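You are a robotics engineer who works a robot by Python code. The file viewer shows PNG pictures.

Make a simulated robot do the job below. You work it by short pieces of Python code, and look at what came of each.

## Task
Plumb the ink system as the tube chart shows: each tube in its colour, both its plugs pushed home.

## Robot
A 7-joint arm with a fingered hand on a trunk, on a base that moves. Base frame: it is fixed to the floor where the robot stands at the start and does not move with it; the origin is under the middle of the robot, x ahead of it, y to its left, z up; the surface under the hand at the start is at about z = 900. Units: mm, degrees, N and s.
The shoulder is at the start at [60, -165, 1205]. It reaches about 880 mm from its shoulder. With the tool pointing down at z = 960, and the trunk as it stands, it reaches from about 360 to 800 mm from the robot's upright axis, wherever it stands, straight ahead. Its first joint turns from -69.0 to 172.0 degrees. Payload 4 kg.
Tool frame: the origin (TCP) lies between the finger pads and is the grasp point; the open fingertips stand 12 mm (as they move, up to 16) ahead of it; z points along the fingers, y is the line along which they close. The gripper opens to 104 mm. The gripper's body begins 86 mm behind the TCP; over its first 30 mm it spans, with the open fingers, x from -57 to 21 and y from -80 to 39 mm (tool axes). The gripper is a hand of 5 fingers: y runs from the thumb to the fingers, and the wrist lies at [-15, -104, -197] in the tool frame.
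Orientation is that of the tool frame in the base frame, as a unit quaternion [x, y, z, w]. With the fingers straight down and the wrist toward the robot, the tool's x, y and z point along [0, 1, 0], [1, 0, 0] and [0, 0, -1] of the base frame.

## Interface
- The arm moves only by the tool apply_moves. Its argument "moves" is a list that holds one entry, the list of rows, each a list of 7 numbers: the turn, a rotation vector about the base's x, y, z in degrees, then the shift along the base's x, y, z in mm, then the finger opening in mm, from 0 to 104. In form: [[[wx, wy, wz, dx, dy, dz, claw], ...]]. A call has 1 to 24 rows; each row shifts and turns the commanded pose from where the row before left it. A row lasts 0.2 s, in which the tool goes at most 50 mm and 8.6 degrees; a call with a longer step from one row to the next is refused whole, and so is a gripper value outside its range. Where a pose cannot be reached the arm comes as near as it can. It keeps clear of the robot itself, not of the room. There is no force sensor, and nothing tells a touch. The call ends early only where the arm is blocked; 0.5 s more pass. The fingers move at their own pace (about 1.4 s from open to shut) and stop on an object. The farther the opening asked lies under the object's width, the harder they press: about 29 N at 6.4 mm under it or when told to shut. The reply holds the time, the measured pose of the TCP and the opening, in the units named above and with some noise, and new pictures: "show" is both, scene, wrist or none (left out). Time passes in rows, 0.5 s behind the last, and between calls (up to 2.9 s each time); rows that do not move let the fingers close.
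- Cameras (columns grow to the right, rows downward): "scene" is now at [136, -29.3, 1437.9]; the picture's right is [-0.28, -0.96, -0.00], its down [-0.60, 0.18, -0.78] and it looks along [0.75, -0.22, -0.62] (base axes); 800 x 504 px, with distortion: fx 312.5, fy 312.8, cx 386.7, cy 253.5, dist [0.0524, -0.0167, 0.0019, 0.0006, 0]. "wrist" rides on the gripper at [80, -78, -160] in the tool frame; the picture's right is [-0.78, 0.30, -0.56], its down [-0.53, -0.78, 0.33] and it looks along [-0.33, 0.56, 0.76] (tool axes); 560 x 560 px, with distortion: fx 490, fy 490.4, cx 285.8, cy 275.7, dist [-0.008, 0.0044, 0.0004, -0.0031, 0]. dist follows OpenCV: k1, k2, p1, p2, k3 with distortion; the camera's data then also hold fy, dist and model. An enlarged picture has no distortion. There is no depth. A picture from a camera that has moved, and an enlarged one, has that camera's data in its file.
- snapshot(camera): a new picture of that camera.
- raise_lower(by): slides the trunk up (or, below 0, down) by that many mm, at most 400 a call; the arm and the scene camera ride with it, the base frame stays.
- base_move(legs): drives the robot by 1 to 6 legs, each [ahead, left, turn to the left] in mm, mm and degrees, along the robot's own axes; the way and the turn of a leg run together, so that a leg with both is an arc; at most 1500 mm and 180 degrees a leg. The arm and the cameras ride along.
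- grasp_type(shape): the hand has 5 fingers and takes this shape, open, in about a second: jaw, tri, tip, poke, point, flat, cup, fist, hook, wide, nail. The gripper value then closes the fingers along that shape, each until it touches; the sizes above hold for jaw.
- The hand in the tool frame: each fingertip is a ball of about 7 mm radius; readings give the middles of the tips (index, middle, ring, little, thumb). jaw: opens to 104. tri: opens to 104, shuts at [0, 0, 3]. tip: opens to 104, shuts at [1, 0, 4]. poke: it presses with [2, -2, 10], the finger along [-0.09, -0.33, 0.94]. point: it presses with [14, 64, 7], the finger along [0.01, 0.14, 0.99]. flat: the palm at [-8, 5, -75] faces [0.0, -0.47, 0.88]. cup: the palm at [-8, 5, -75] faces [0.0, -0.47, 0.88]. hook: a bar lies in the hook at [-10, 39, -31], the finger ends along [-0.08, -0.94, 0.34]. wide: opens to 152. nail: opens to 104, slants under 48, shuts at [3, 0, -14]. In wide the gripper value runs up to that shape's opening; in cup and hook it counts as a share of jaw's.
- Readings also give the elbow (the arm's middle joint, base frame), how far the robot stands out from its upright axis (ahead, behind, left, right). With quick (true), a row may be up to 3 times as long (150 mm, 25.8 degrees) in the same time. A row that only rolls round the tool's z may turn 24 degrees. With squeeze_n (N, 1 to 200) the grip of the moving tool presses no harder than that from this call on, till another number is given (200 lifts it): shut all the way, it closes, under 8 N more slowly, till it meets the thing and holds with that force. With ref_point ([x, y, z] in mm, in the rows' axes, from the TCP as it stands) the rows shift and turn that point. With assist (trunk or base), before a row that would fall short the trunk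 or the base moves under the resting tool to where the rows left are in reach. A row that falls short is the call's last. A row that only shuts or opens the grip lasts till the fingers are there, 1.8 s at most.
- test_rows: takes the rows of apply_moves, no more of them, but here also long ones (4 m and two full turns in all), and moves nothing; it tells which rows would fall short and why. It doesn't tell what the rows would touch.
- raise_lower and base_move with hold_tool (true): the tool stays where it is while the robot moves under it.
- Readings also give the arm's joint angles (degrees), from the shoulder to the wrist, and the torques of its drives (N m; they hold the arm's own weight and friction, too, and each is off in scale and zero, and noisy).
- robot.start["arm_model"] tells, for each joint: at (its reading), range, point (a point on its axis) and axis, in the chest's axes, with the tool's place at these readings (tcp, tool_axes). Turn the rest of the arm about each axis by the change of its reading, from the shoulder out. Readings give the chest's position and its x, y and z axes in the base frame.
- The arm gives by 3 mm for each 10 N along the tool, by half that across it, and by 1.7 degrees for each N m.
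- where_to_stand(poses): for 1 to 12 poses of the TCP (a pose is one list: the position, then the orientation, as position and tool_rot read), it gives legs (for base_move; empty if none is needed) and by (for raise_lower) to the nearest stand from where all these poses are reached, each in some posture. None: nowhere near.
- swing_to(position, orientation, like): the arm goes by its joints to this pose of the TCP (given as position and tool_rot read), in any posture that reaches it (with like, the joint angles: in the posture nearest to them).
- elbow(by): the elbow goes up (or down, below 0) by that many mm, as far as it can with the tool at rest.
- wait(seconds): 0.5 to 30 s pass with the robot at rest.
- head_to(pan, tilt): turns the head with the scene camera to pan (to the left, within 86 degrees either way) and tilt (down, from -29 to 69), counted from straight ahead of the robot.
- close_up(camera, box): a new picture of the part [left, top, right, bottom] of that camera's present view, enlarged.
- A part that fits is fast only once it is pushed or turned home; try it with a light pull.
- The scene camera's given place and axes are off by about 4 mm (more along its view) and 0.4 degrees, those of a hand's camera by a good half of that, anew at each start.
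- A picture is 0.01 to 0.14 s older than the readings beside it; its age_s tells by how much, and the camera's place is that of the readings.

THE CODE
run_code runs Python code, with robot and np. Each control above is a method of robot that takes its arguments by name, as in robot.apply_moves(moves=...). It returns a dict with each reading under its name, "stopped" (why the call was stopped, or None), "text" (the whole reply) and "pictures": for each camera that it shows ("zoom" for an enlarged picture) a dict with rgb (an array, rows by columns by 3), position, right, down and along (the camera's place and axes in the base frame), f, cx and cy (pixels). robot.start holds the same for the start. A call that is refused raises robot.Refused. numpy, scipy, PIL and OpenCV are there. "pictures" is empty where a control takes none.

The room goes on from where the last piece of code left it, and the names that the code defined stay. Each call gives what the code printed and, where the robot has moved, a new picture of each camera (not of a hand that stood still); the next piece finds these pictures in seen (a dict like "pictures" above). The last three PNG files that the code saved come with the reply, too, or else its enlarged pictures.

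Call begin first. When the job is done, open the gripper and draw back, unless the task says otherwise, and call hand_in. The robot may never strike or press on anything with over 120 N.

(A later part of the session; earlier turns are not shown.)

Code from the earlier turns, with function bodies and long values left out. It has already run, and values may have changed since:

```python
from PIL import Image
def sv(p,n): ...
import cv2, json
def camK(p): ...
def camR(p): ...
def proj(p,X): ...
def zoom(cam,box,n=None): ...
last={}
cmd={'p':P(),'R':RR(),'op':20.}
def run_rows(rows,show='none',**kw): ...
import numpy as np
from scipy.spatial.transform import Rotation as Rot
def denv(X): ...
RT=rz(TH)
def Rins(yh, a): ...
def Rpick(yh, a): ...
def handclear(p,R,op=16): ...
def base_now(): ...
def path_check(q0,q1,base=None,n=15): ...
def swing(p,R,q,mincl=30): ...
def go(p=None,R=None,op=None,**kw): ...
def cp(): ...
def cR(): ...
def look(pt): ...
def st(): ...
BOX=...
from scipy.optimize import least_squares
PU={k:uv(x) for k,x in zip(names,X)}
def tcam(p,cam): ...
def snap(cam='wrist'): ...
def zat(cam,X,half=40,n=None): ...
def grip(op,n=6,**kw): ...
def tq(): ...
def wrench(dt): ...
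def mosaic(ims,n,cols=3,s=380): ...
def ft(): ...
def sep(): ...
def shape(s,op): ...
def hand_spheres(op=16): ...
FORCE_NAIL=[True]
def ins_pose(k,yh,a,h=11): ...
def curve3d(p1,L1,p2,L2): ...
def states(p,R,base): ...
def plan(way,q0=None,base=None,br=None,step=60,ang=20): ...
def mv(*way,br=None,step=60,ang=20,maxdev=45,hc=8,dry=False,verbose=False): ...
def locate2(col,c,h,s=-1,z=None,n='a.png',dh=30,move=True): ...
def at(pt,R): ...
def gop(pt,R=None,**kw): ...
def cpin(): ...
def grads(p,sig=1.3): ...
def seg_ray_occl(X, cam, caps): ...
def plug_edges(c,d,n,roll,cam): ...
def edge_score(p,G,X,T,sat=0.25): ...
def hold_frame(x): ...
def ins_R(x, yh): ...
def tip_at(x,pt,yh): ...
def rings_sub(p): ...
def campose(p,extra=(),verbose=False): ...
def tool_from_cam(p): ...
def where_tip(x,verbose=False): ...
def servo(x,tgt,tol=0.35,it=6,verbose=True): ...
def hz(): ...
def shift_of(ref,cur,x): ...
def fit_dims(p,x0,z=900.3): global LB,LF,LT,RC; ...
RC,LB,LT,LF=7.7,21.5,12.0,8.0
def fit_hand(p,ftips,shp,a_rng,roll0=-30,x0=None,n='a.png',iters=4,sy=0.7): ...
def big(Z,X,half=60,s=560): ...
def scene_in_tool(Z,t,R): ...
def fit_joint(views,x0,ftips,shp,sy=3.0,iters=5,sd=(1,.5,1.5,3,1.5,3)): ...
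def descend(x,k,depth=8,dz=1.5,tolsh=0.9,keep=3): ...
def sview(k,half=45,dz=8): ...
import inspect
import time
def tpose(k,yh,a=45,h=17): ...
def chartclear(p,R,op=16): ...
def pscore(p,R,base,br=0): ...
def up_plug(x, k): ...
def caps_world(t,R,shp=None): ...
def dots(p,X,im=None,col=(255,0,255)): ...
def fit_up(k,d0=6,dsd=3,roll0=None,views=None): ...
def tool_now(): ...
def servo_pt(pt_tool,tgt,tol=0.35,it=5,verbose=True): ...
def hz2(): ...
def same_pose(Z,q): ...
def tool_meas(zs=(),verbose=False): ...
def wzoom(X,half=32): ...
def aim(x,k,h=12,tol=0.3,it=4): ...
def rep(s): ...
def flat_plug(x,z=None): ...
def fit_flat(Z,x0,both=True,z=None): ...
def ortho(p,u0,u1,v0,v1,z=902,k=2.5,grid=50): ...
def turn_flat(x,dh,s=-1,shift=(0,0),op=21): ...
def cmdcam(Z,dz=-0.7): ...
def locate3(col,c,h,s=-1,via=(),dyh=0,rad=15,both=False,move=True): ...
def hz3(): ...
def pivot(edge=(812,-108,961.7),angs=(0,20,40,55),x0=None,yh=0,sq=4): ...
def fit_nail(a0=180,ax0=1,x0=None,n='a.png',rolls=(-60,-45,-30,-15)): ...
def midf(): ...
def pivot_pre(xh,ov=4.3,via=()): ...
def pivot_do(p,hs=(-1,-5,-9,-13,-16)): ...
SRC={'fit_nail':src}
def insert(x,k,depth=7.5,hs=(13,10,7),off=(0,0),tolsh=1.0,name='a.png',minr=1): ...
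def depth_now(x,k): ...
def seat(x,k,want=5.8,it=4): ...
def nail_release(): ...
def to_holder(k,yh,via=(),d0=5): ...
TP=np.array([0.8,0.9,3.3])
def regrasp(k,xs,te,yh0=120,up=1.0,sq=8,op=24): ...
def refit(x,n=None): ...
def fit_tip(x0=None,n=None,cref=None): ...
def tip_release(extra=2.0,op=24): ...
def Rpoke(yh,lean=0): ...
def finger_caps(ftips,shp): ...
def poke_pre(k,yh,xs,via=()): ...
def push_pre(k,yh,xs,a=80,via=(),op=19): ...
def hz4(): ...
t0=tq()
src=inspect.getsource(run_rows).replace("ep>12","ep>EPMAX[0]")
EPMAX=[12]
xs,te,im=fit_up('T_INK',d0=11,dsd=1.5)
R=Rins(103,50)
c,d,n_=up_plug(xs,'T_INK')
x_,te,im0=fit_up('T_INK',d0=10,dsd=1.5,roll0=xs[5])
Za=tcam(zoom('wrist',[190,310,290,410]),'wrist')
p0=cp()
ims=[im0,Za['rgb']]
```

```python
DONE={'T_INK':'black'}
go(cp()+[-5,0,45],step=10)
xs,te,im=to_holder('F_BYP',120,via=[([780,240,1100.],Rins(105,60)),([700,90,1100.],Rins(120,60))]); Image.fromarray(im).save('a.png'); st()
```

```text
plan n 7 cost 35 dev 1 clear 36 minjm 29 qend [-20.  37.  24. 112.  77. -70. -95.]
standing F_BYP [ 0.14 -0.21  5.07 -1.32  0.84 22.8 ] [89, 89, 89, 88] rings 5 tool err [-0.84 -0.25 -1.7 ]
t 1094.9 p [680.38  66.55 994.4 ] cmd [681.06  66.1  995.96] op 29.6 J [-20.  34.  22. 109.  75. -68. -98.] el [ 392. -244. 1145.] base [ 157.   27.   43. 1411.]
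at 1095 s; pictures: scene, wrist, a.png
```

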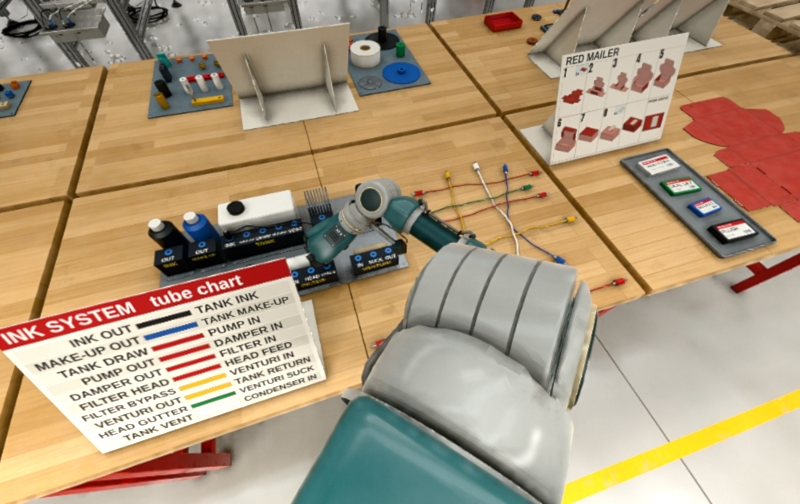

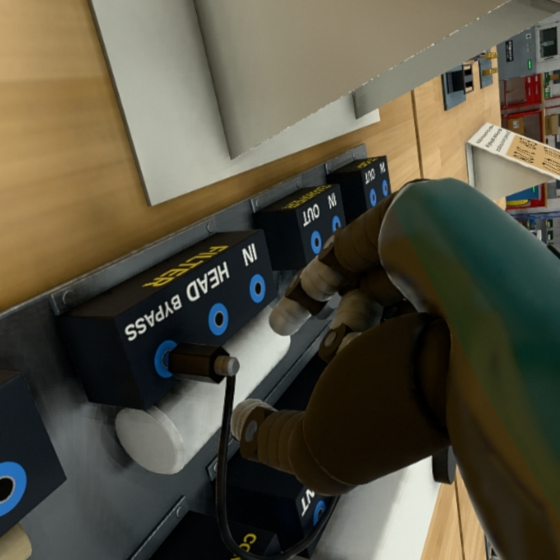

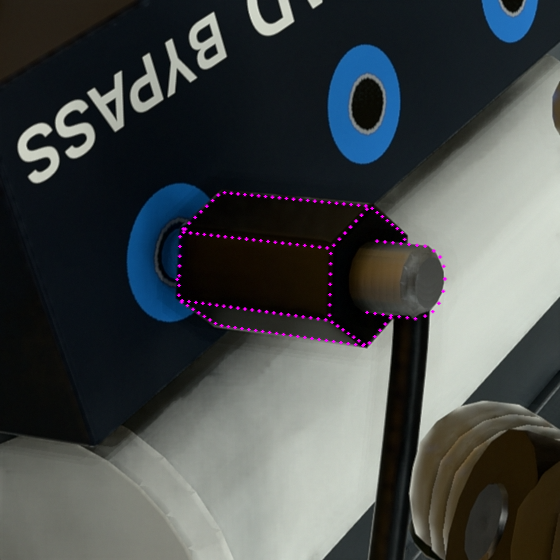

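```python
xh,ims=regrasp('F_BYP',xs,te); t,Rm,n,q=tool_meas(); tip,d=hold_frame(xh); print(t+Rm@tip-PU['F_BYP'],np.degrees((Rm@d)[:2]),n)
p,R=tip_at(xh,PU['INK_OUT']+[0,0,16],100); R2=ins_R(xh,115)
way=[cp()+[0,0,50],(np.array([745,200,1030.]),R2),(np.array([755,400,1020.]),R2),(np.array([765,520,1020.]),R2),(p+[-15,15,30],R)]
path=mv(*way,br=0,dry=True,verbose=True); mosaic(ims,'a.png')
```

```text
yh 127 b [ 0.23 -0.17 -1.63] 2 sep 25.0 22.3 7.1 [[0.8, 9.6, 4.4], [0.2, -12.7, 2.8]]
tip fit [ 1.49  0.25  4.94 57.34  0.93 34.63] [(79, 57), (77, 58), (77, 58), (77, 58), (76, 59)] ax 1.7 sep 22.3
[ 0.98 -1.5  14.68] [-2.69 -0.9 ] 2
[ 682.   65. 1031.] [ -20.   43.   22.  108.   84.  -71. -100.] 167 36 36.0
[ 703.  110. 1031.] [-12.  45.  12. 107.  79. -64. -92.] 133 37 48.0
[ 724.  155. 1030.] [ -2.  47.   1. 104.  74. -59. -84.] 105 40 48.0
[ 745.  200. 1030.] [  9.  50. -14.  99.  69. -50. -73.] 87 45 52.0
[ 748.  250. 1028.] [ 23.  51. -31.  95.  68. -45. -66.] 68 49 27.0
[ 750.  300. 1025.] [ 37.  50. -48.  89.  67. -40. -59.] 59 55 26.0
[ 752.  350. 1022.] [ 49.  45. -63.  81.  69. -35. -55.] 57 63 28.0
[ 755.  400. 1020.] [ 58.  39. -75.  72.  72. -31. -53.] 59 62 31.0
[ 758.  440. 1020.] [ 62.  32. -77.  63.  76. -30. -56.] 58 55 33.0
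[ 762.  480. 1020.] [ 65.  24. -79.  52.  83. -30. -62.] 56 47 37.0
[ 765.  520. 1020.] [ 67.  14. -81.  37.  93. -30. -73.] 52 35 40.0
[ 782.  478. 1028.] [ 66.  24. -79.  51.  73. -30. -49.] 61 47 43.0
[ 799.  436. 1035.] [ 64.  30. -78.  61.  58. -32. -30.] 68 53 34.0
plan n 13 cost 117 dev 3 clear 26 minjm 35 qend [ 64.  30. -78.  61.  58. -32. -30.]
at 1106 s; pictures: scene, wrist, a.png
```

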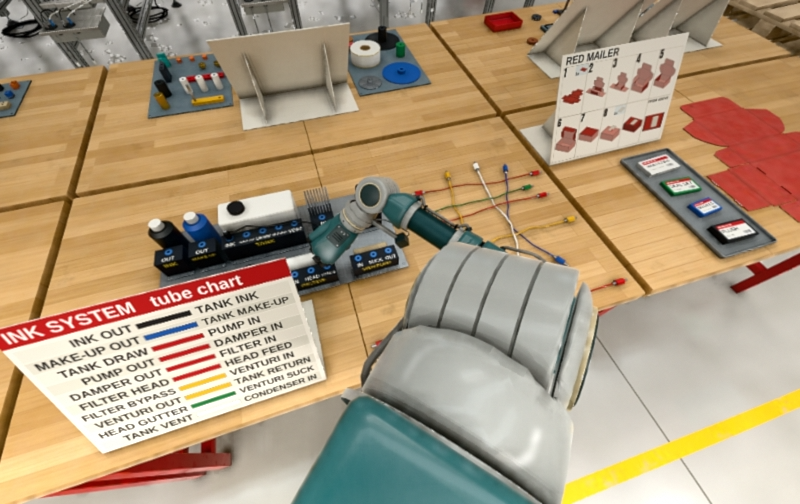

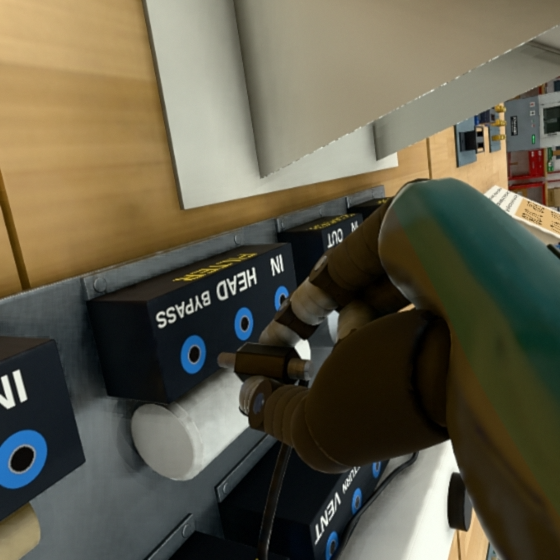

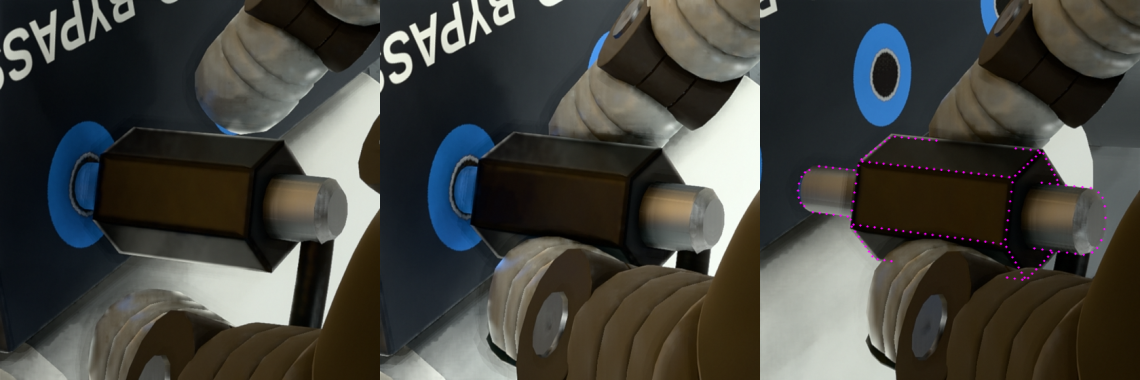

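```python
def add_plug(k):
    global BOX
    P_=PU[k]; BOX=np.vstack([BOX,[P_[0]-7,P_[0]+7,P_[1]-7,P_[1]+7,P_[2],P_[2]+22],[P_[0]-4,P_[0]+4,P_[1]-4,P_[1]+4,P_[2],P_[2]+32]])
print(denv(np.array([PU['T_INK']+[0,0,40]]))); add_plug('T_INK'); print(denv(np.array([PU['T_INK']+[0,0,40]])))
mv(*way[:4],br=0); sv(snap('scene'),'b.png'); mv(way[4],br=0); go(p+[0,0,6],R,step=8); st()
xh,im=fit_tip(xh,n='a.png')
```

```text
[18.47]
[8.]
plan n 11 cost 82 dev 3 clear 26 minjm 35 qend [ 67.  14. -81.  37.  93. -30. -73.]
plan n 2 cost 28 dev 2 clear 34 minjm 48 qend [ 64.  31. -78.  62.  57. -33. -29.]
t 1123.9 p [ 813.66  420.96 1011.3 ] cmd [ 814.44  421.37 1011.41] op 7.1 J [ 62.  31. -76.  59.  61. -30. -35.] el [ 616.   17. 1272.] base [ 160.   30.   43. 1411.] 
tip fit [ 1.58  0.31  4.85 57.62  0.62 32.53] [(65, 58), (64, 58), (64, 58)] ax 1.7 sep 22.3
at 1124 s; pictures: scene, wrist, b.png, a.png
```

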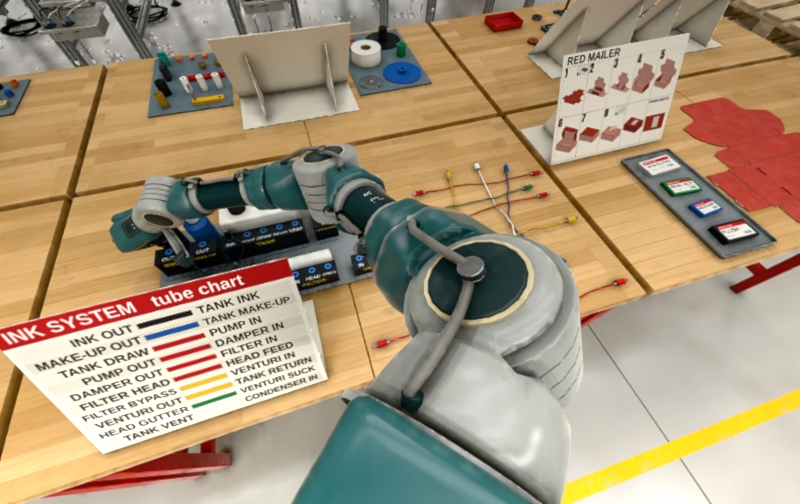

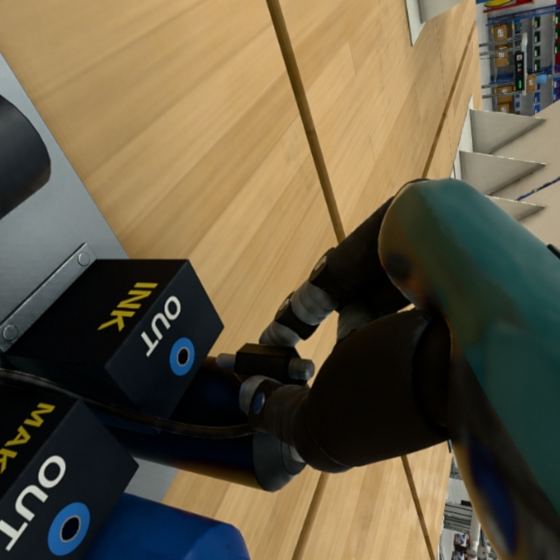

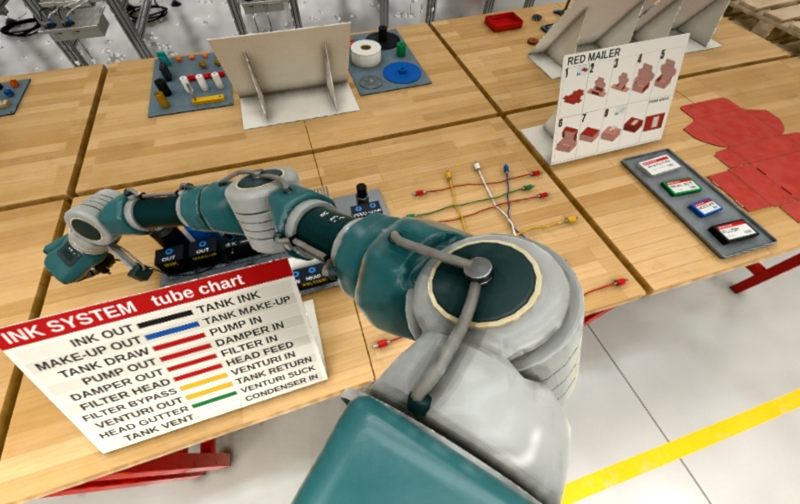

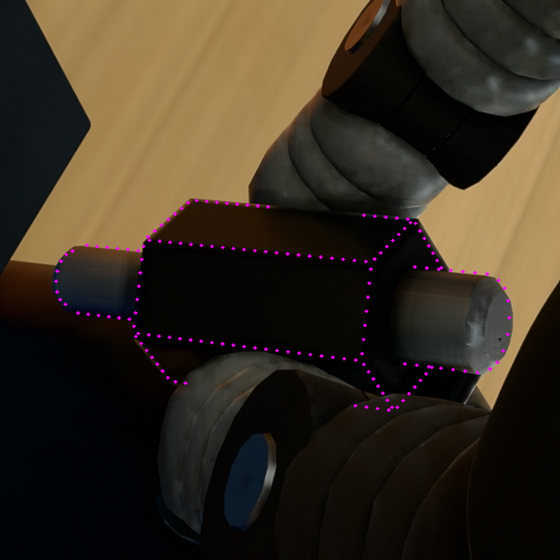

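```python
def press(k,maxdef=17,name='b.png'):
    # the fingertips stand open beside the ferrule
    grip(0,7,squeeze_n=5); grip(0,3,squeeze_n=8); s0=sep(); ims=[hz4()['rgb']]; p0=cp(); t0=tq(); home=False; EPMAX[0]=22; hist=[]
    print(' press sep',round(s0,1),last['opening'],ft())
    try:
        if not 13.5<s0<21.5: print(' not on the ferrule'); return False
        for h in (-3,-6,-9,-11,-13,-15,-17,-19,-21,-23):
            go(p0+[0,0,h],step=1); t,Rm,n,q=tool_meas(); e=t+Rm@TP-PU[k]-[0,0,LB]; df=(t-cp())[2]; hist.append((e[2],df))
            print('  ',h,e.round(1),n,'defl %.1f'%df,'F %.1f'%wrench(tq()-t0)[2],round(sep(),1)); ims.append(hz4()['rgb'])
            if sep()>22.5 or sep()<12 or e[2]<5 or df>maxdef: break
            if e[2]<10 and df>10.5: home=True; break
        go(p0+[0,0,max(h+df-1,h)],step=3)
    finally:
        EPMAX[0]=12
        if name: mosaic(ims[:1]+ims[1:][-5:],name,s=330)
    return home
def push_after_insert(k,yh,x,a=80,hf=9.0):
    go(cp()+[0,0,-1.5],step=1); go(cp()+[0,0,3]); grip(17,5); grip(21,3)
    f=PU[k]+[0,0,LT-5.7+LB+hf]; R=Rins(yh,a); B=[]
    for h in (8,4):
        go(f+[0,0,h]-R@TP,R,step=6); t,Rm,n,q=tool_meas()
        if n>=2: B.append(t+Rm@TP-(cp()+R@TP))
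    b=np.mean(B,0) if B else np.array([0,0,-1.]); print(' bias',b,len(B)); go(f-R@TP-b,step=3)
    return press(k)
def check_home(k,up=30):
    grip(20,5); go(cp()+[0,0,up],step=8); xs,te,im=fit_up(k,d0=9,dsd=2.5); return xs,te,im
p,R=tip_at(xh,PU['INK_OUT']+[0,0,16],100); go(p,R,step=5)
ok=insert(xh,'INK_OUT',depth=7,name='a.png'); print(ok)
if ok:
    print(handclear(*tpose('INK_OUT',92,77,27),8).min())
    home=push_after_insert('INK_OUT',92,xh,a=77); print(home)
    xs,te,im=check_home('INK_OUT'); Image.fromarray(im).save('c.png')
```

```text
bias [-1.52 -1.04 -0.32] sd [0.18 0.69 0.01] n 0 tilt [ 0.06 -0.12]
  h 2 [ 0.75 -0.59  0.45] 0 shift [-0.1  0. ] F [0. 0. 0.] 22.3
  h 0 [0.25 0.46 0.64] 0 shift [-0.4 -0.1] F [ 2.   2.7 -1.1] 22.3
  h -2 [ 1.08  0.53 -2.79] 0 shift [0.  0.1] F [-1.8 -1.4  3.1] 22.3
  h -4 [ 0.35  0.35 -3.95] 0 shift [0.3 0.1] F [-0.4 -0.5  3.3] 22.2
  h -6.0 [ 1.19  0.92 -5.24] 0 shift [0.7 0.1] F [3.2 4.6 1.6] 22.2
  h -7 [ 1.19  0.95 -5.3 ] 0 shift [0.7 0.1] F [1.7 2.  3.7] 22.2
True
8.504276817006996
 bias [ 0.  0. -1.] 0
 press sep 17.8 3.1 [[1.9, 8.3, 4.2], [-0.2, -9.5, 3.4]]
   -3 [-1.3  0.4 14.6] 0 defl 1.3 F 5.9 16.9
   -6 [-0.6 -1.  13.4] 0 defl 3.1 F 8.7 18.0
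   -9 [-1.4 -0.  11.3] 0 defl 4.0 F 13.0 17.7
   -11 [ 0.1  0.3 11.1] 0 defl 5.8 F 11.4 17.7
   -13 [ 0.4  0.6 10.9] 0 defl 7.6 F 12.4 17.7
   -15 [-1.   1.7 10.2] 0 defl 8.9 F 18.8 17.7
   -17 [-1.1  1.  10.9] 0 defl 11.6 F 19.3 16.9
   -19 [-0.2  0.2 10.8] 0 defl 13.4 F 19.2 16.9
   -21 [-2.3  0.8  7. ] 0 defl 11.7 F 15.0 16.9
True
standing INK_OUT [-0.81 -0.23 11.7  -0.28 -0.2  46.04] [40, 40, 34, 33] rings 0 tool err [-1.61 -0.82 -2.3 ]
at 1152 s; pictures: scene, wrist, a.png, b.png, c.png
```

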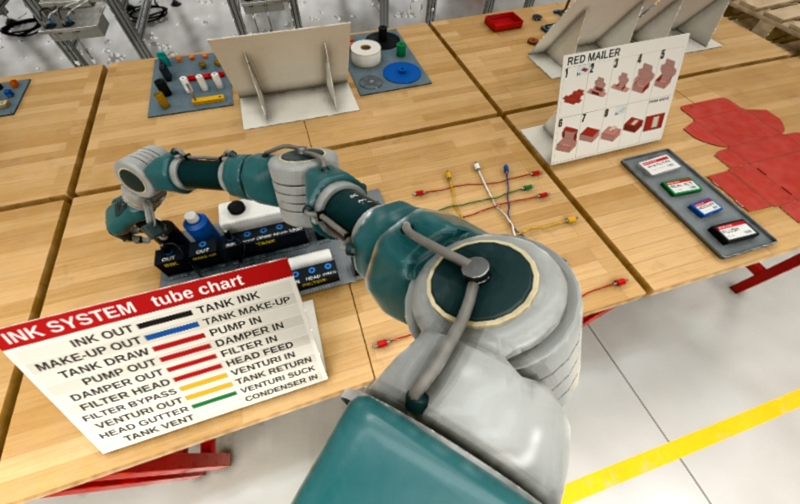

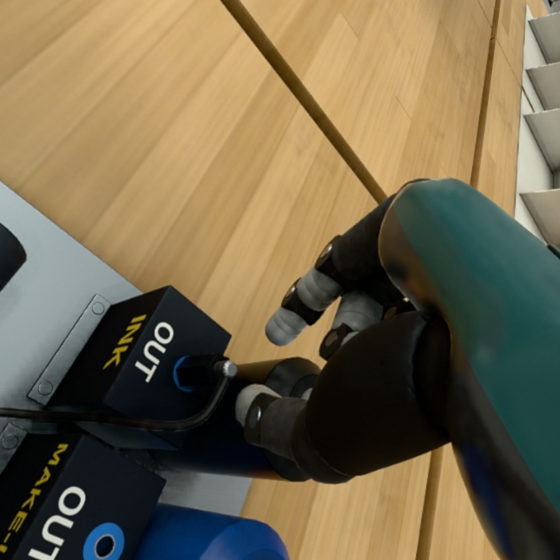

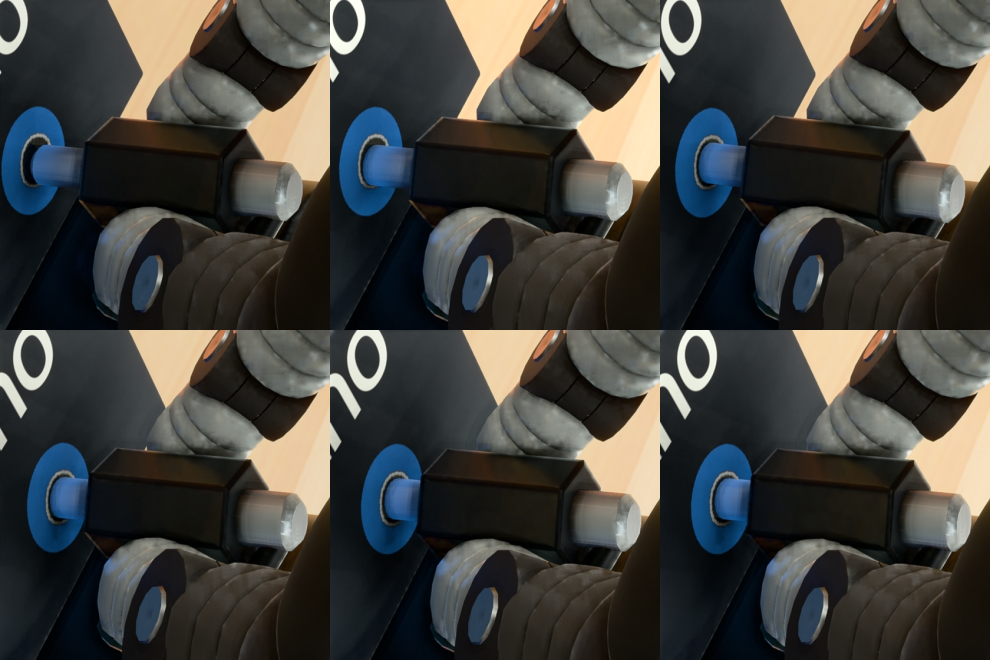

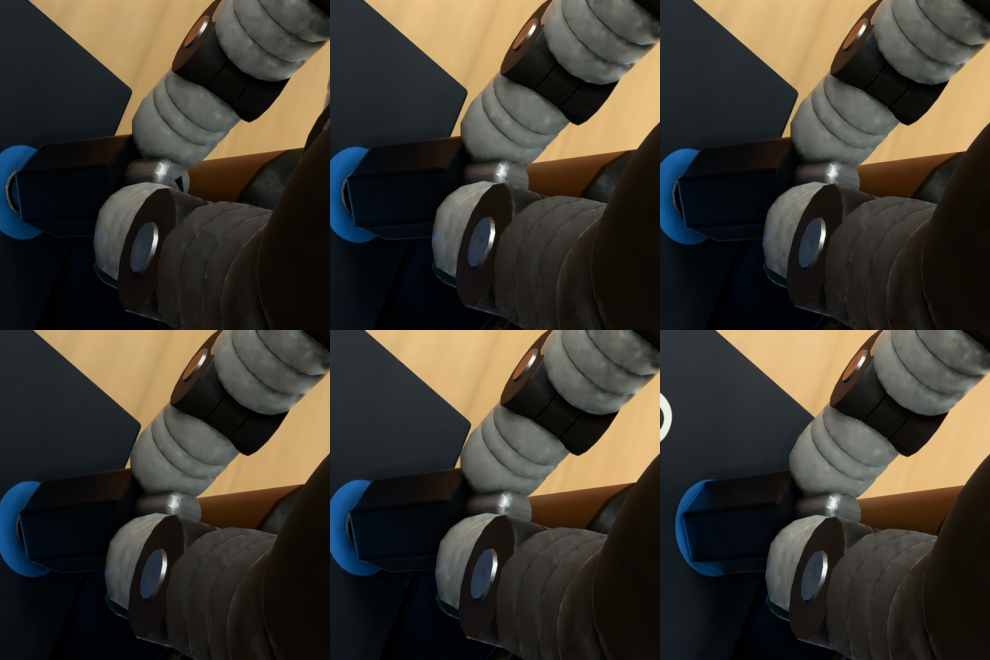

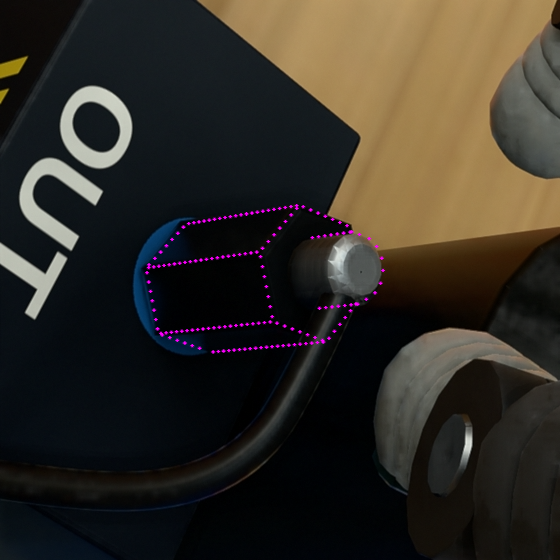

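```python
DONE['INK_OUT']='black'; add_plug('INK_OUT'); OCC=set(DONE)
RR_=[8.0]
def ring_pts(p,k,rng=3.0,occ=False):
    dep=(PU[k]-p['position'])@p['along']
    if dep<60 or dep>520: return None
    ppm=p['f']/dep; c=np.asarray(proj(p,PU[k])).ravel(); H,W=p['rgb'].shape[:2]
    if not(-6*ppm<c[0]<W+6*ppm and -6*ppm<c[1]<H+6*ppm): return None
    v=p['position']-PU[k]; v/=np.linalg.norm(v)
    if v[2]<0.25: return None
    N=48; an=np.arange(N)*2*np.pi/N; D=np.c_[np.cos(an),np.sin(an),0*an]; rs=np.arange(8-rng-1.5,8+rng+1.5,0.1)
    X=PU[k]+D[:,None]*rs[None,:,None]; px=np.asarray(proj(p,X.reshape(-1,3)),np.float32).reshape(N,len(rs),2)
    if 'fl' not in p: p['fl']=cv2.GaussianBlur(p['rgb'].astype(np.float32),(0,0),0.6)
    I=cv2.remap(p['fl'],px[...,0],px[...,1],cv2.INTER_LINEAR); ins=(px[...,0]>2)&(px[...,0]<W-3)&(px[...,1]>2)&(px[...,1]<H-3); bl=I[...,2]-I[...,0]; out=[]
    for i in range(N):
        g=np.convolve(bl[i],np.r_[-np.ones(7),0,np.ones(7)]/7,'same'); g[:14]=0; g[-14:]=0; j=int(g.argmax())
        if g[j]<10 or not ins[i,j-13:j+14].all(): continue
        a_,b_=I[i,j-14:j-8].mean(0),I[i,j+8:j+14].mean(0)
        if not(a_[2]>1.55*a_[0]+12 and a_[1]>a_[0]+8 and a_[1]>0.42*a_[2] and b_.max()<0.62*a_[2] and b_[2]-b_[0]<0.45*(a_[2]-a_[0]) and b_[2]>=b_[0]-2): continue
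        lo,hi=b_[2]-b_[0],a_[2]-a_[0]; r=rs[j-10]-0.05+0.1*np.clip((bl[i,j-10:j+11]-lo)/(hi-lo),-.2,1.2).sum(); x=PU[k]+D[i]*r
        if occ:
            s=np.linspace(0,42,22)/v[2]; Y=x+s[:,None]*v
            if (np.hypot(*(Y-PU[k])[:,:2].T)[(Y[:,2]-PU[k][2]>0.8)]<8.6).any(): continue
        out.append(np.asarray(proj(p,x)).ravel())
    return np.array(out) if len(out)>=9 else None
def rays(p,px):
    K=np.array([[p['f'],0,p['cx']],[0,p.get('fy',p['f']) or p['f'],p['cy']],[0,0,1.]]); dist=np.array(p.get('dist') if p.get('dist') is not None else np.zeros(5),float)
    n=cv2.undistortPoints(np.asarray(px,np.float64).reshape(-1,1,2),K,dist).reshape(-1,2); return np.c_[n,np.ones(len(n))]
w=snap(); print({k:(v if k!='rgb' else 0) for k,v in w.items()}); Z=hz4(); print({k:(v if k!='rgb' else 0) for k,v in Z.items()})
```

```text
{'position': array([ 705.38,  338.44, 1154.49]), 'right': array([0.62, 0.31, 0.72]), 'down': array([ 0.62, -0.75, -0.21]), 'along': array([ 0.48,  0.58, -0.66]), 'f': 490.0, 'cx': 285.8, 'cy': 275.7, 'fy': 490.4, 'dist': array([-0.01,  0.  ,  0.  , -0.  ,  0.  ]), 'model': 'radial', 'age_s': 0.051, 'rgb': 0}
{'position': array([ 705.38,  338.44, 1154.49]), 'right': array([0.62, 0.31, 0.72]), 'down': array([ 0.62, -0.75, -0.21]), 'along': array([ 0.48,  0.58, -0.66]), 'f': 2109.2, 'cx': 347.2, 'cy': -83.0, 'age_s': 0.051, 'rgb': 0}
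at 1152 s; pictures: 1816_zoom.png
```

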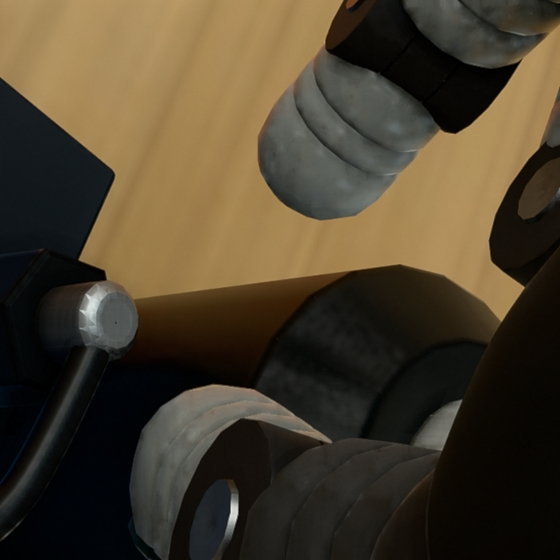

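```python
def rays(p,px):
    K,d=camK(p); n=cv2.undistortPoints(np.asarray(px,np.float64).reshape(-1,1,2),K,np.array(d,float)).reshape(-1,2); return np.c_[n,np.ones(len(n))]
def campose2(w,zs=(),occ=(),verbose=False,prior=None):
    pv=w['position']+w['along']*190; R0=camR(w)
    def mod(x):
        Rr=Rot.from_rotvec(x[3:6],degrees=True).as_matrix(); return pv+Rr@(w['position']-pv)+x[:3],R0@Rr.T
    def posed(p,x):
        c,Rm=mod(x); p.setdefault('fl',cv2.GaussianBlur(p['rgb'].astype(np.float32),(0,0),0.6)); return dict(p,position=c,right=Rm[0],down=Rm[1],along=Rm[2])
    pics=[w]+list(zs); x=np.zeros(6+len(pics)); oc=OCC|set(occ); O=[]
    for it,rng in enumerate((4.0,1.6)):
        O=[]
        for i,p in enumerate(pics):
            q=posed(p,x)
            for k in PU:
                px=ring_pts(q,k,rng,k in oc)
                if px is not None: O.append((i,k,rays(p,px),p['f']))
        if not O: return w,0
        Ry=np.vstack([o[2] for o in O]); C=np.vstack([np.tile(PU[o[1]],(len(o[2]),1)) for o in O]); Fo=np.concatenate([np.full(len(o[2]),o[3]) for o in O]); Ii=np.concatenate([np.full(len(o[2]),o[0]) for o in O])
        def f(x):
            c,Rm=mod(x); Dw=Ry@Rm; s=(C[:,2]-c[2])/Dw[:,2]; e=(c+s[:,None]*Dw-C)[:,:2]; r=np.linalg.norm(e,axis=1); nr=e/r[:,None]
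            Dn=Dw/np.linalg.norm(Dw,axis=1)[:,None]; g=1/np.sqrt(1+((nr*Dn[:,:2]).sum(1)/Dn[:,2])**2); mmpp=s/Fo
            res=((r-RR_[0])*g-x[6+Ii]*mmpp)/np.hypot(0.3*mmpp,0.05)
            return np.r_[np.sign(res)*np.sqrt(np.log1p((res/sc)**2))*sc*0.33,x[:3]/1.2,x[3:6]/0.15,x[6:]/0.25]
        for sc in ((12,4,1.5) if it==0 else (1.5,)): s=least_squares(f,x,method='lm'); x=s.x
    ks={}
    for o in O: ks[o[1]]=max(ks.get(o[1],0),len(o[2]))
    if verbose: print('  campose2',ks,x,'med %.2f'%(np.median(np.abs(s.fun[:len(Ry)]))/0.33))
    return posed(w,x),round(sum(min(v,36) for v in ks.values())/36,1)
mv(cp()+[0,0,40],tpose('T_MU',100,60,h=55),br=0)
w=snap(); Z=same_pose(zat('wrist',PU['T_MU'],30),w)
t_=time.time(); q,n=campose(w,verbose=True); print(tool_from_cam(q)[0]-cp(),time.time()-t_)
for zs in ([],[Z]):
    t_=time.time(); q,n=campose2(w,zs,verbose=True); print(tool_from_cam(q)[0]-cp(),n,time.time()-t_)
```

```text
plan n 5 cost 18 dev 2 clear 16 minjm 47 qend [ 45.  59. -63.  84.  69. -30. -44.]
  campose ['T_DRAW', 'T_MU', 'MU_OUT'] [ 0.14 -0.27 -0.75 -0.02  0.   -0.03] rms 0.06
[-1.29 -1.   -1.44] 0.08858728408813477
  campose2 {'INK_OUT': 12, 'MU_OUT': 45, 'T_INK': 19, 'T_MU': 48, 'T_DRAW': 48, 'T_RET': 33} [-0.04 -0.25 -0.62 -0.06  0.02 -0.09  0.25] med 0.32
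[-1.49 -1.01 -1.31] 4.8 0.29897594451904297
  campose2 {'INK_OUT': 11, 'MU_OUT': 46, 'T_INK': 20, 'T_MU': 48, 'T_DRAW': 48, 'T_RET': 33} [-0.11 -0.21 -0.64 -0.1   0.04 -0.1   0.26  0.18] med 0.47
[-1.57 -0.97 -1.31] 4.8 0.348480224609375
at 1157 s; pictures: scene, wrist, 1824_zoom.png
```

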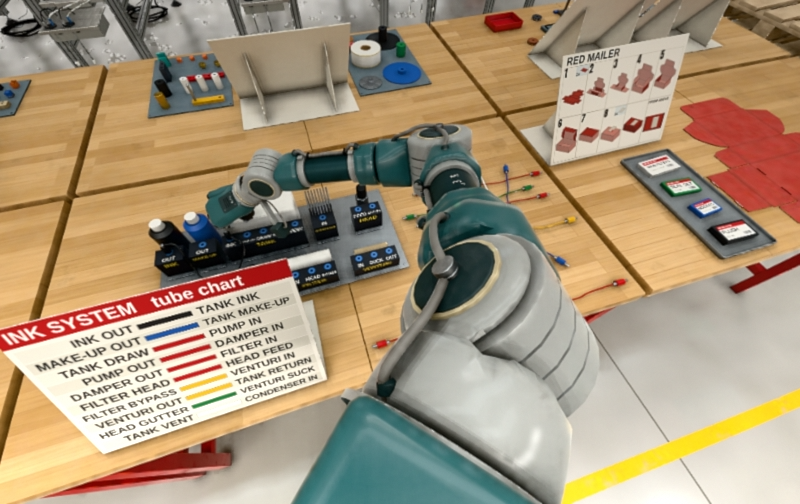

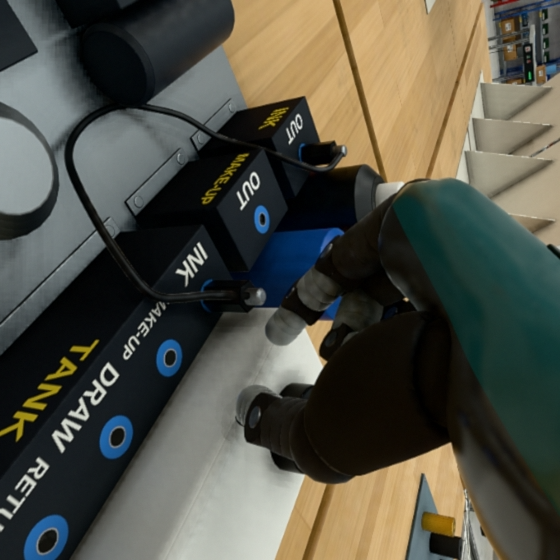

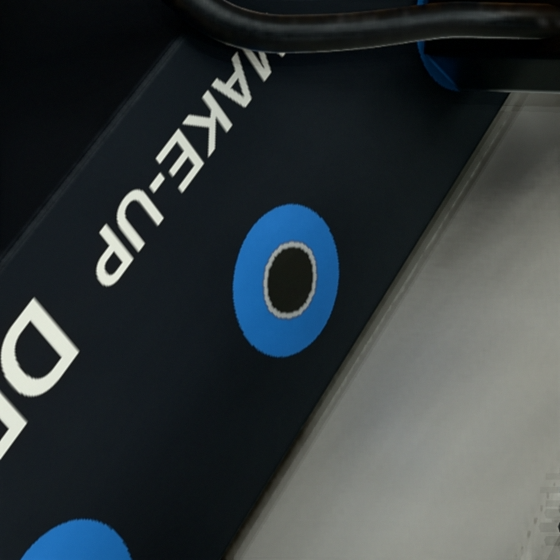

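```python
TOCC=[()]
def tool_meas(zs=(),verbose=False,occ=None):
    w=snap(); ex=[same_pose(z,w) for z in zs]; q,n=campose2(w,ex,TOCC[0] if occ is None else occ,verbose); t,R=tool_from_cam(q); return t,R,n,q
for nme in ['pivot_pre','regrasp','push_after_insert','push_pre','insert']:
    s_=inspect.getsource(globals()[nme]).replace('n>=2','n>=0.7').replace('minr=1','minr=0.7')
    if nme=='insert': s_=s_.replace("    ref=zf(); t0=tq()","    TOCC[0]=(k,); ref=zf(); t0=tq()").replace("    tip,d=hold_frame(x); B=[]","    TOCC[0]=(); tip,d=hold_frame(x); B=[]")
    exec(s_); SRC[nme]=s_
s_=inspect.getsource(fit_up).replace("    Z,t,R,nr=wzoom","    TOCC[0]=(k,); Z,t,R,nr=wzoom"); exec(s_); SRC['fit_up']=s_
mv(cp()+[-20,0,50],([760,120,1150.],Rins(100,70)),br=0)
look([650,-380,900]); S=snap('scene')
b=base_now()
for c,yh in [((470,-388),0),((463,-8),180),((442,-238),180),((442,-617),0),((790,-190),180),((793,-570),0),((545,-530),-90),((880,-500),90),((911,-358),90),((536,-297),-90)]:
    print(c,yh,[round(pscore([*c,893],Rpick(yh,0),bb)) for bb in (b,(158,27,43,1300),(160,-150,20,1400),(160,-200,0,1330),(160,-300,0,1400))])
```

```text
plan n 4 cost 24 dev 1 clear 28 minjm 36 qend [ 51.  86. -62. 108.  96. -40. -48.]
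(470, -388) 0 [20, 18, 16, 8, 21]
(463, -8) 180 [30, 18, 30, 16, -99]
(442, -238) 180 [9, -4, 30, 28, 30]
(442, -617) 0 [-99, 19, 28, 27, 25]
(790, -190) 180 [-99, 2, -99, -99, -99]
(793, -570) 0 [-99, -99, 30, 30, 30]
(545, -530) -90 [30, 30, 26, 15, 13]
(880, -500) 90 [-99, -99, -99, -99, -99]
(911, -358) 90 [-99, -99, -99, -99, -99]
(536, -297) -90 [24, 14, 8, 1, 1]
at 1162 s; pictures: scene, wrist
```

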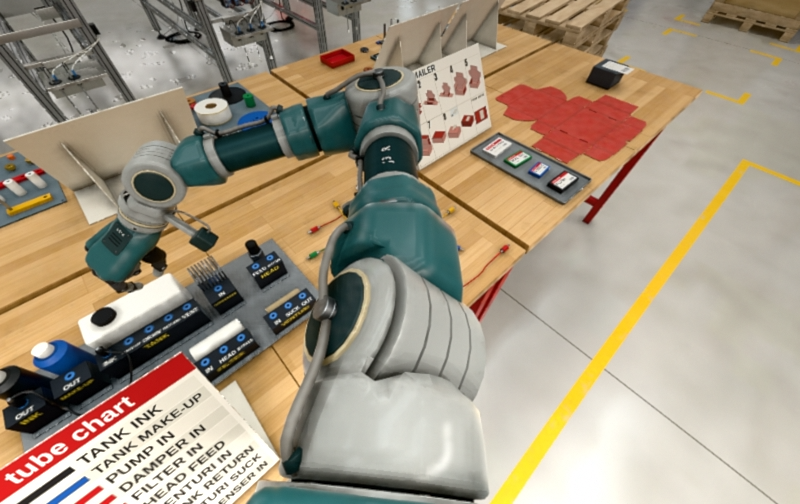

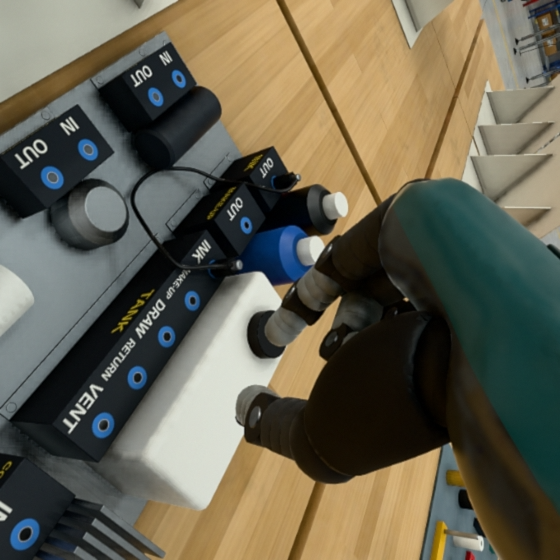

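```python
shape('nail',25); FORCE_NAIL[0]=True
x,im=locate3('red',[470,-388],-90,via=[([700,-100,1120.],Rpick(50,0)),([520,-380,1050.],Rpick(0,0))],both=True); Image.fromarray(im).save('a.png'); st()
```

```text
plan n 12 cost 805 dev 91 clear 87 minjm 14 qend [-52.  -4.  81. 102.  74. -58. -42.]
Traceback (most recent call last):
  File "code165", line 3, in <module>
    x,im=locate3('red',[470,-388],-90,via=[([700,-100,1120.],Rpick(50,0)),([520,-380,1050.],Rpick(0,0))],both=True); Image.fromarray(im).save('a.png'); st()
         ~~~~~~~^^^^^^^^^^^^^^^^^^^^^^^^^^^^^^^^^^^^^^^^^^^^^^^^^^^^^^^^^^^^^^^^^^^^^^^^^^^^^^^^^^^^^^^^^^^^^^^^^^^
  File "code132", line 6, in locate3
    if move: mv(*via,(p+[0,0,30],R),br=0)
             ~~^^^^^^^^^^^^^^^^^^^^^^^^^^
  File "code78", line 48, in mv
    assert dev<=maxdev and mc>=min(hc,c0-2),'bad plan'
           ^^^^^^^^^^^^^^^^^^^^^^^^^^^^^^^^
AssertionError: bad plan
at 1167 s; pictures: scene, wrist
```

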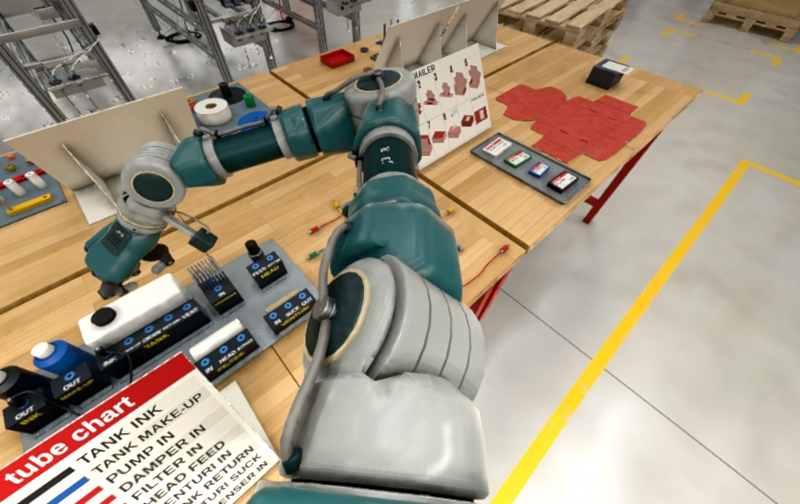

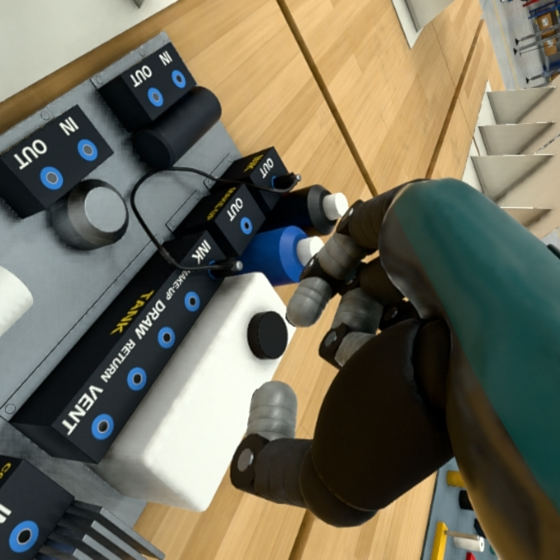

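```python
path=mv(cp(),cp(),cp(),([720,0,1100.],Rpick(70,0)),([640,-200,1060.],Rpick(30,0)),([490,-400,1000.],Rpick(0,0)),br=0,dry=True,verbose=True)
```

```text
[ 760.  120. 1150.] [ 22.  83. -30. 107.  93. -44. -48.] 203 37 135.0
[ 760.  120. 1150.] [ 12.  80. -17. 107.  90. -48. -48.] 203 37 136.0
[ 760.  120. 1150.] [  6.  72.  -5. 107.  84. -56. -48.] 203 37 136.0
[ 747.   80. 1133.] [ -9.  62.  15. 110.  79. -65. -41.] 207 34 132.0
[ 733.   40. 1117.] [-17.  56.  26. 111.  76. -71. -35.] 218 33 133.0
[ 720.    0. 1100.] [-21.  49.  34. 111.  74. -76. -30.] 234 33 138.0
[ 700.  -50. 1090.] [-28.  39.  45. 116.  69. -79. -28.] 221 28 152.0
[ 680. -100. 1080.] [-34.  32.  53. 119.  66. -78. -26.] 221 25 150.0
[ 660. -150. 1070.] [-38.  24.  60. 121.  64. -76. -25.] 231 23 142.0
[ 640. -200. 1060.] [-41.  18.  66. 121.  62. -75. -25.] 246 23 141.0
[ 610. -240. 1048.] [-42.  11.  71. 120.  62. -74. -28.] 254 24 148.0
[ 580. -280. 1036.] [-46.   6.  74. 118.  65. -70. -30.] 263 20 144.0
[ 550. -320. 1024.] [-50.   3.  76. 115.  68. -65. -32.] 265 16 132.0
[ 520. -360. 1012.] [-50.  -1.  80. 111.  69. -64. -35.] 258 16 120.0
[ 490. -400. 1000.] [-53.  -3.  81. 106.  73. -59. -37.] 248 13 108.0
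plan n 15 cost 114 dev 6 clear 108 minjm 13 qend [-53.  -3.  81. 106.  73. -59. -37.]
at 1167 s; pictures: none, as the robot has not moved
```

```python
def mv(*way,br=0,step=60,ang=20,maxdev=40,hc=8,dry=False,verbose=False):
    for dup in (0,2,4):
        W=[(cp(),cR())]*(1+dup)
        for w in way:
            p,R=(w if isinstance(w,tuple) else (w,None)); W.append((np.array(p,float),W[-1][1] if R is None else R))
        r=plan(W,br=br,step=step,ang=ang); assert r is not None,'unreachable'
        path,tot=r; q=np.array(last['joint angles']); dev=0; mc=1e9; c0=None; L=[]
        for p,R,q1,cl,m in path:
            c,ps=path_check(q,q1,n=7); t=np.linspace(0,1,7)[:,None]; dev=max(dev,np.linalg.norm(ps-(ps[0]*(1-t)+ps[-1]*t),axis=1).max())
            if c0 is None: c0=c[0]
            mc=min(mc,c[1:].min()); L.append((p.round(),q1.round(),round(cl),round(m),c.min().round())); q=q1
        if dev<12: break
    if verbose: [print(*l) for l in L]
    print('plan n',len(path),'cost',round(tot),'dev',round(dev),'clear',round(mc),'minjm',round(min(x[4] for x in path)),'qend',q.round())
    if dry: return path
    assert dev<=maxdev and mc>=min(hc,c0-2),'bad plan'
    for p,R,q1,cl,m in path: swing(p,R,q1,-99)
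    return path
x,im=locate3('red',[470,-388],-90,via=[([720,0,1100.],Rpick(70,0)),([640,-200,1060.],Rpick(30,0))],both=True); Image.fromarray(im).save('a.png'); st()
```

```text
plan n 14 cost 125 dev 8 clear 87 minjm 14 qend [-52.  -4.  81. 102.  74. -58. -42.]
Traceback (most recent call last):
  File "code167", line 20, in <module>
    x,im=locate3('red',[470,-388],-90,via=[([720,0,1100.],Rpick(70,0)),([640,-200,1060.],Rpick(30,0))],both=True); Image.fromarray(im).save('a.png'); st()
         ~~~~~~~^^^^^^^^^^^^^^^^^^^^^^^^^^^^^^^^^^^^^^^^^^^^^^^^^^^^^^^^^^^^^^^^^^^^^^^^^^^^^^^^^^^^^^^^^^^^^^^^^
  File "code132", line 10, in locate3
    if not X: x,sc=find_plug(Z,col,c,h,20,n=None,rad=rad); x,im=fit_flat(Z,x,both)
                   ~~~~~~~~~^^^^^^^^^^^^^^^^^^^^^^^^^^^^^
  File "code34", line 33, in find_plug
    er=er*(np.hypot(xx-u0,yy-v0)<rad*ppm); er2=cv2.blur(er,(k,k)); iy,ix=np.unravel_index(er2.argmax(),er2.shape); c=hit(p,ix,iy,zz)
                                                                                                                     ~~~^^^^^^^^^^^^
  File "code3", line 13, in hit
    o,w=ray(p,u,v); return o+w*(z-o[2])/w[2]
        ~~~^^^^^^^
TypeError: 'numpy.ndarray' object is not callable
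at 1186 s; pictures: scene, wrist, 1852_zoom.png
```

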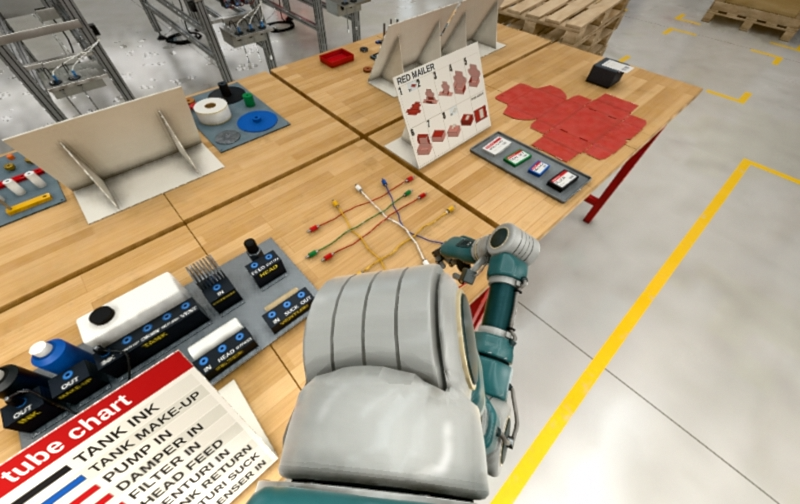

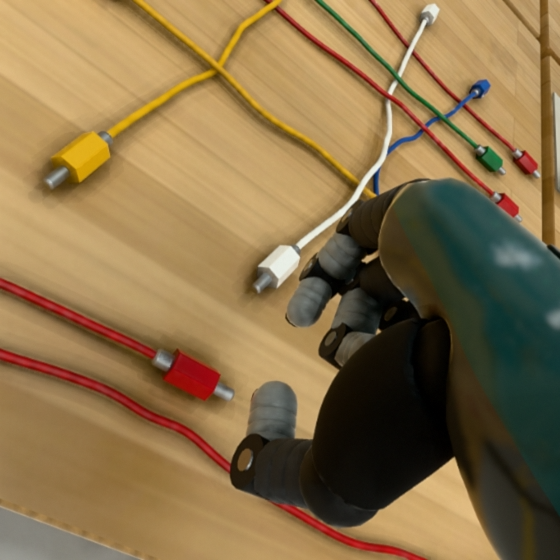

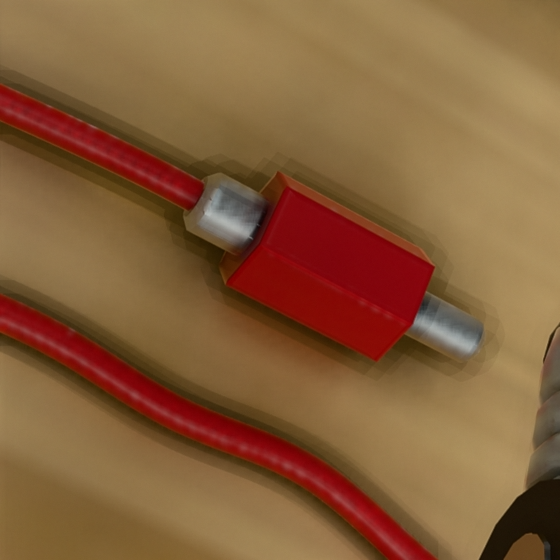

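```python
def ray(p,u,v):
    w_=rays(p,[[u,v]])[0]@camR(p); return np.array(p['position'],float),w_/np.linalg.norm(w_)
x,im=locate3('red',[470,-388],-90,both=True,move=False)
x2=turn_flat(x,0,shift=(30,32)); shape('nail',25); FORCE_NAIL[0]=True
x,im=locate3('red',x2[:2],x2[2],both=True,move=False); Image.fromarray(im).save('a.png'); st()
```

```text
flat [ 474.56 -393.35  -89.06] [99, 79]
flat [ 475.14 -392.64  -88.68] [99]
flat [ 476.   -392.36  -88.52] [100]
sep 26.0
flat [ 506.53 -363.5   -79.01] [99, 80]
flat [ 505.3  -363.15  -78.86] [98]
flat [ 504.92 -363.52  -78.82] [97]
t 1206.3 p [ 513.75 -380.39  948.6 ] cmd [ 511.67 -380.65  948.92] op 25.3 J [ -6.   2. 114. 102.  40. -92. -65.] el [ 299. -104. 1077.] base [ 156.   26.   43. 1409.]
at 1206 s; pictures: scene, wrist, a.png
```

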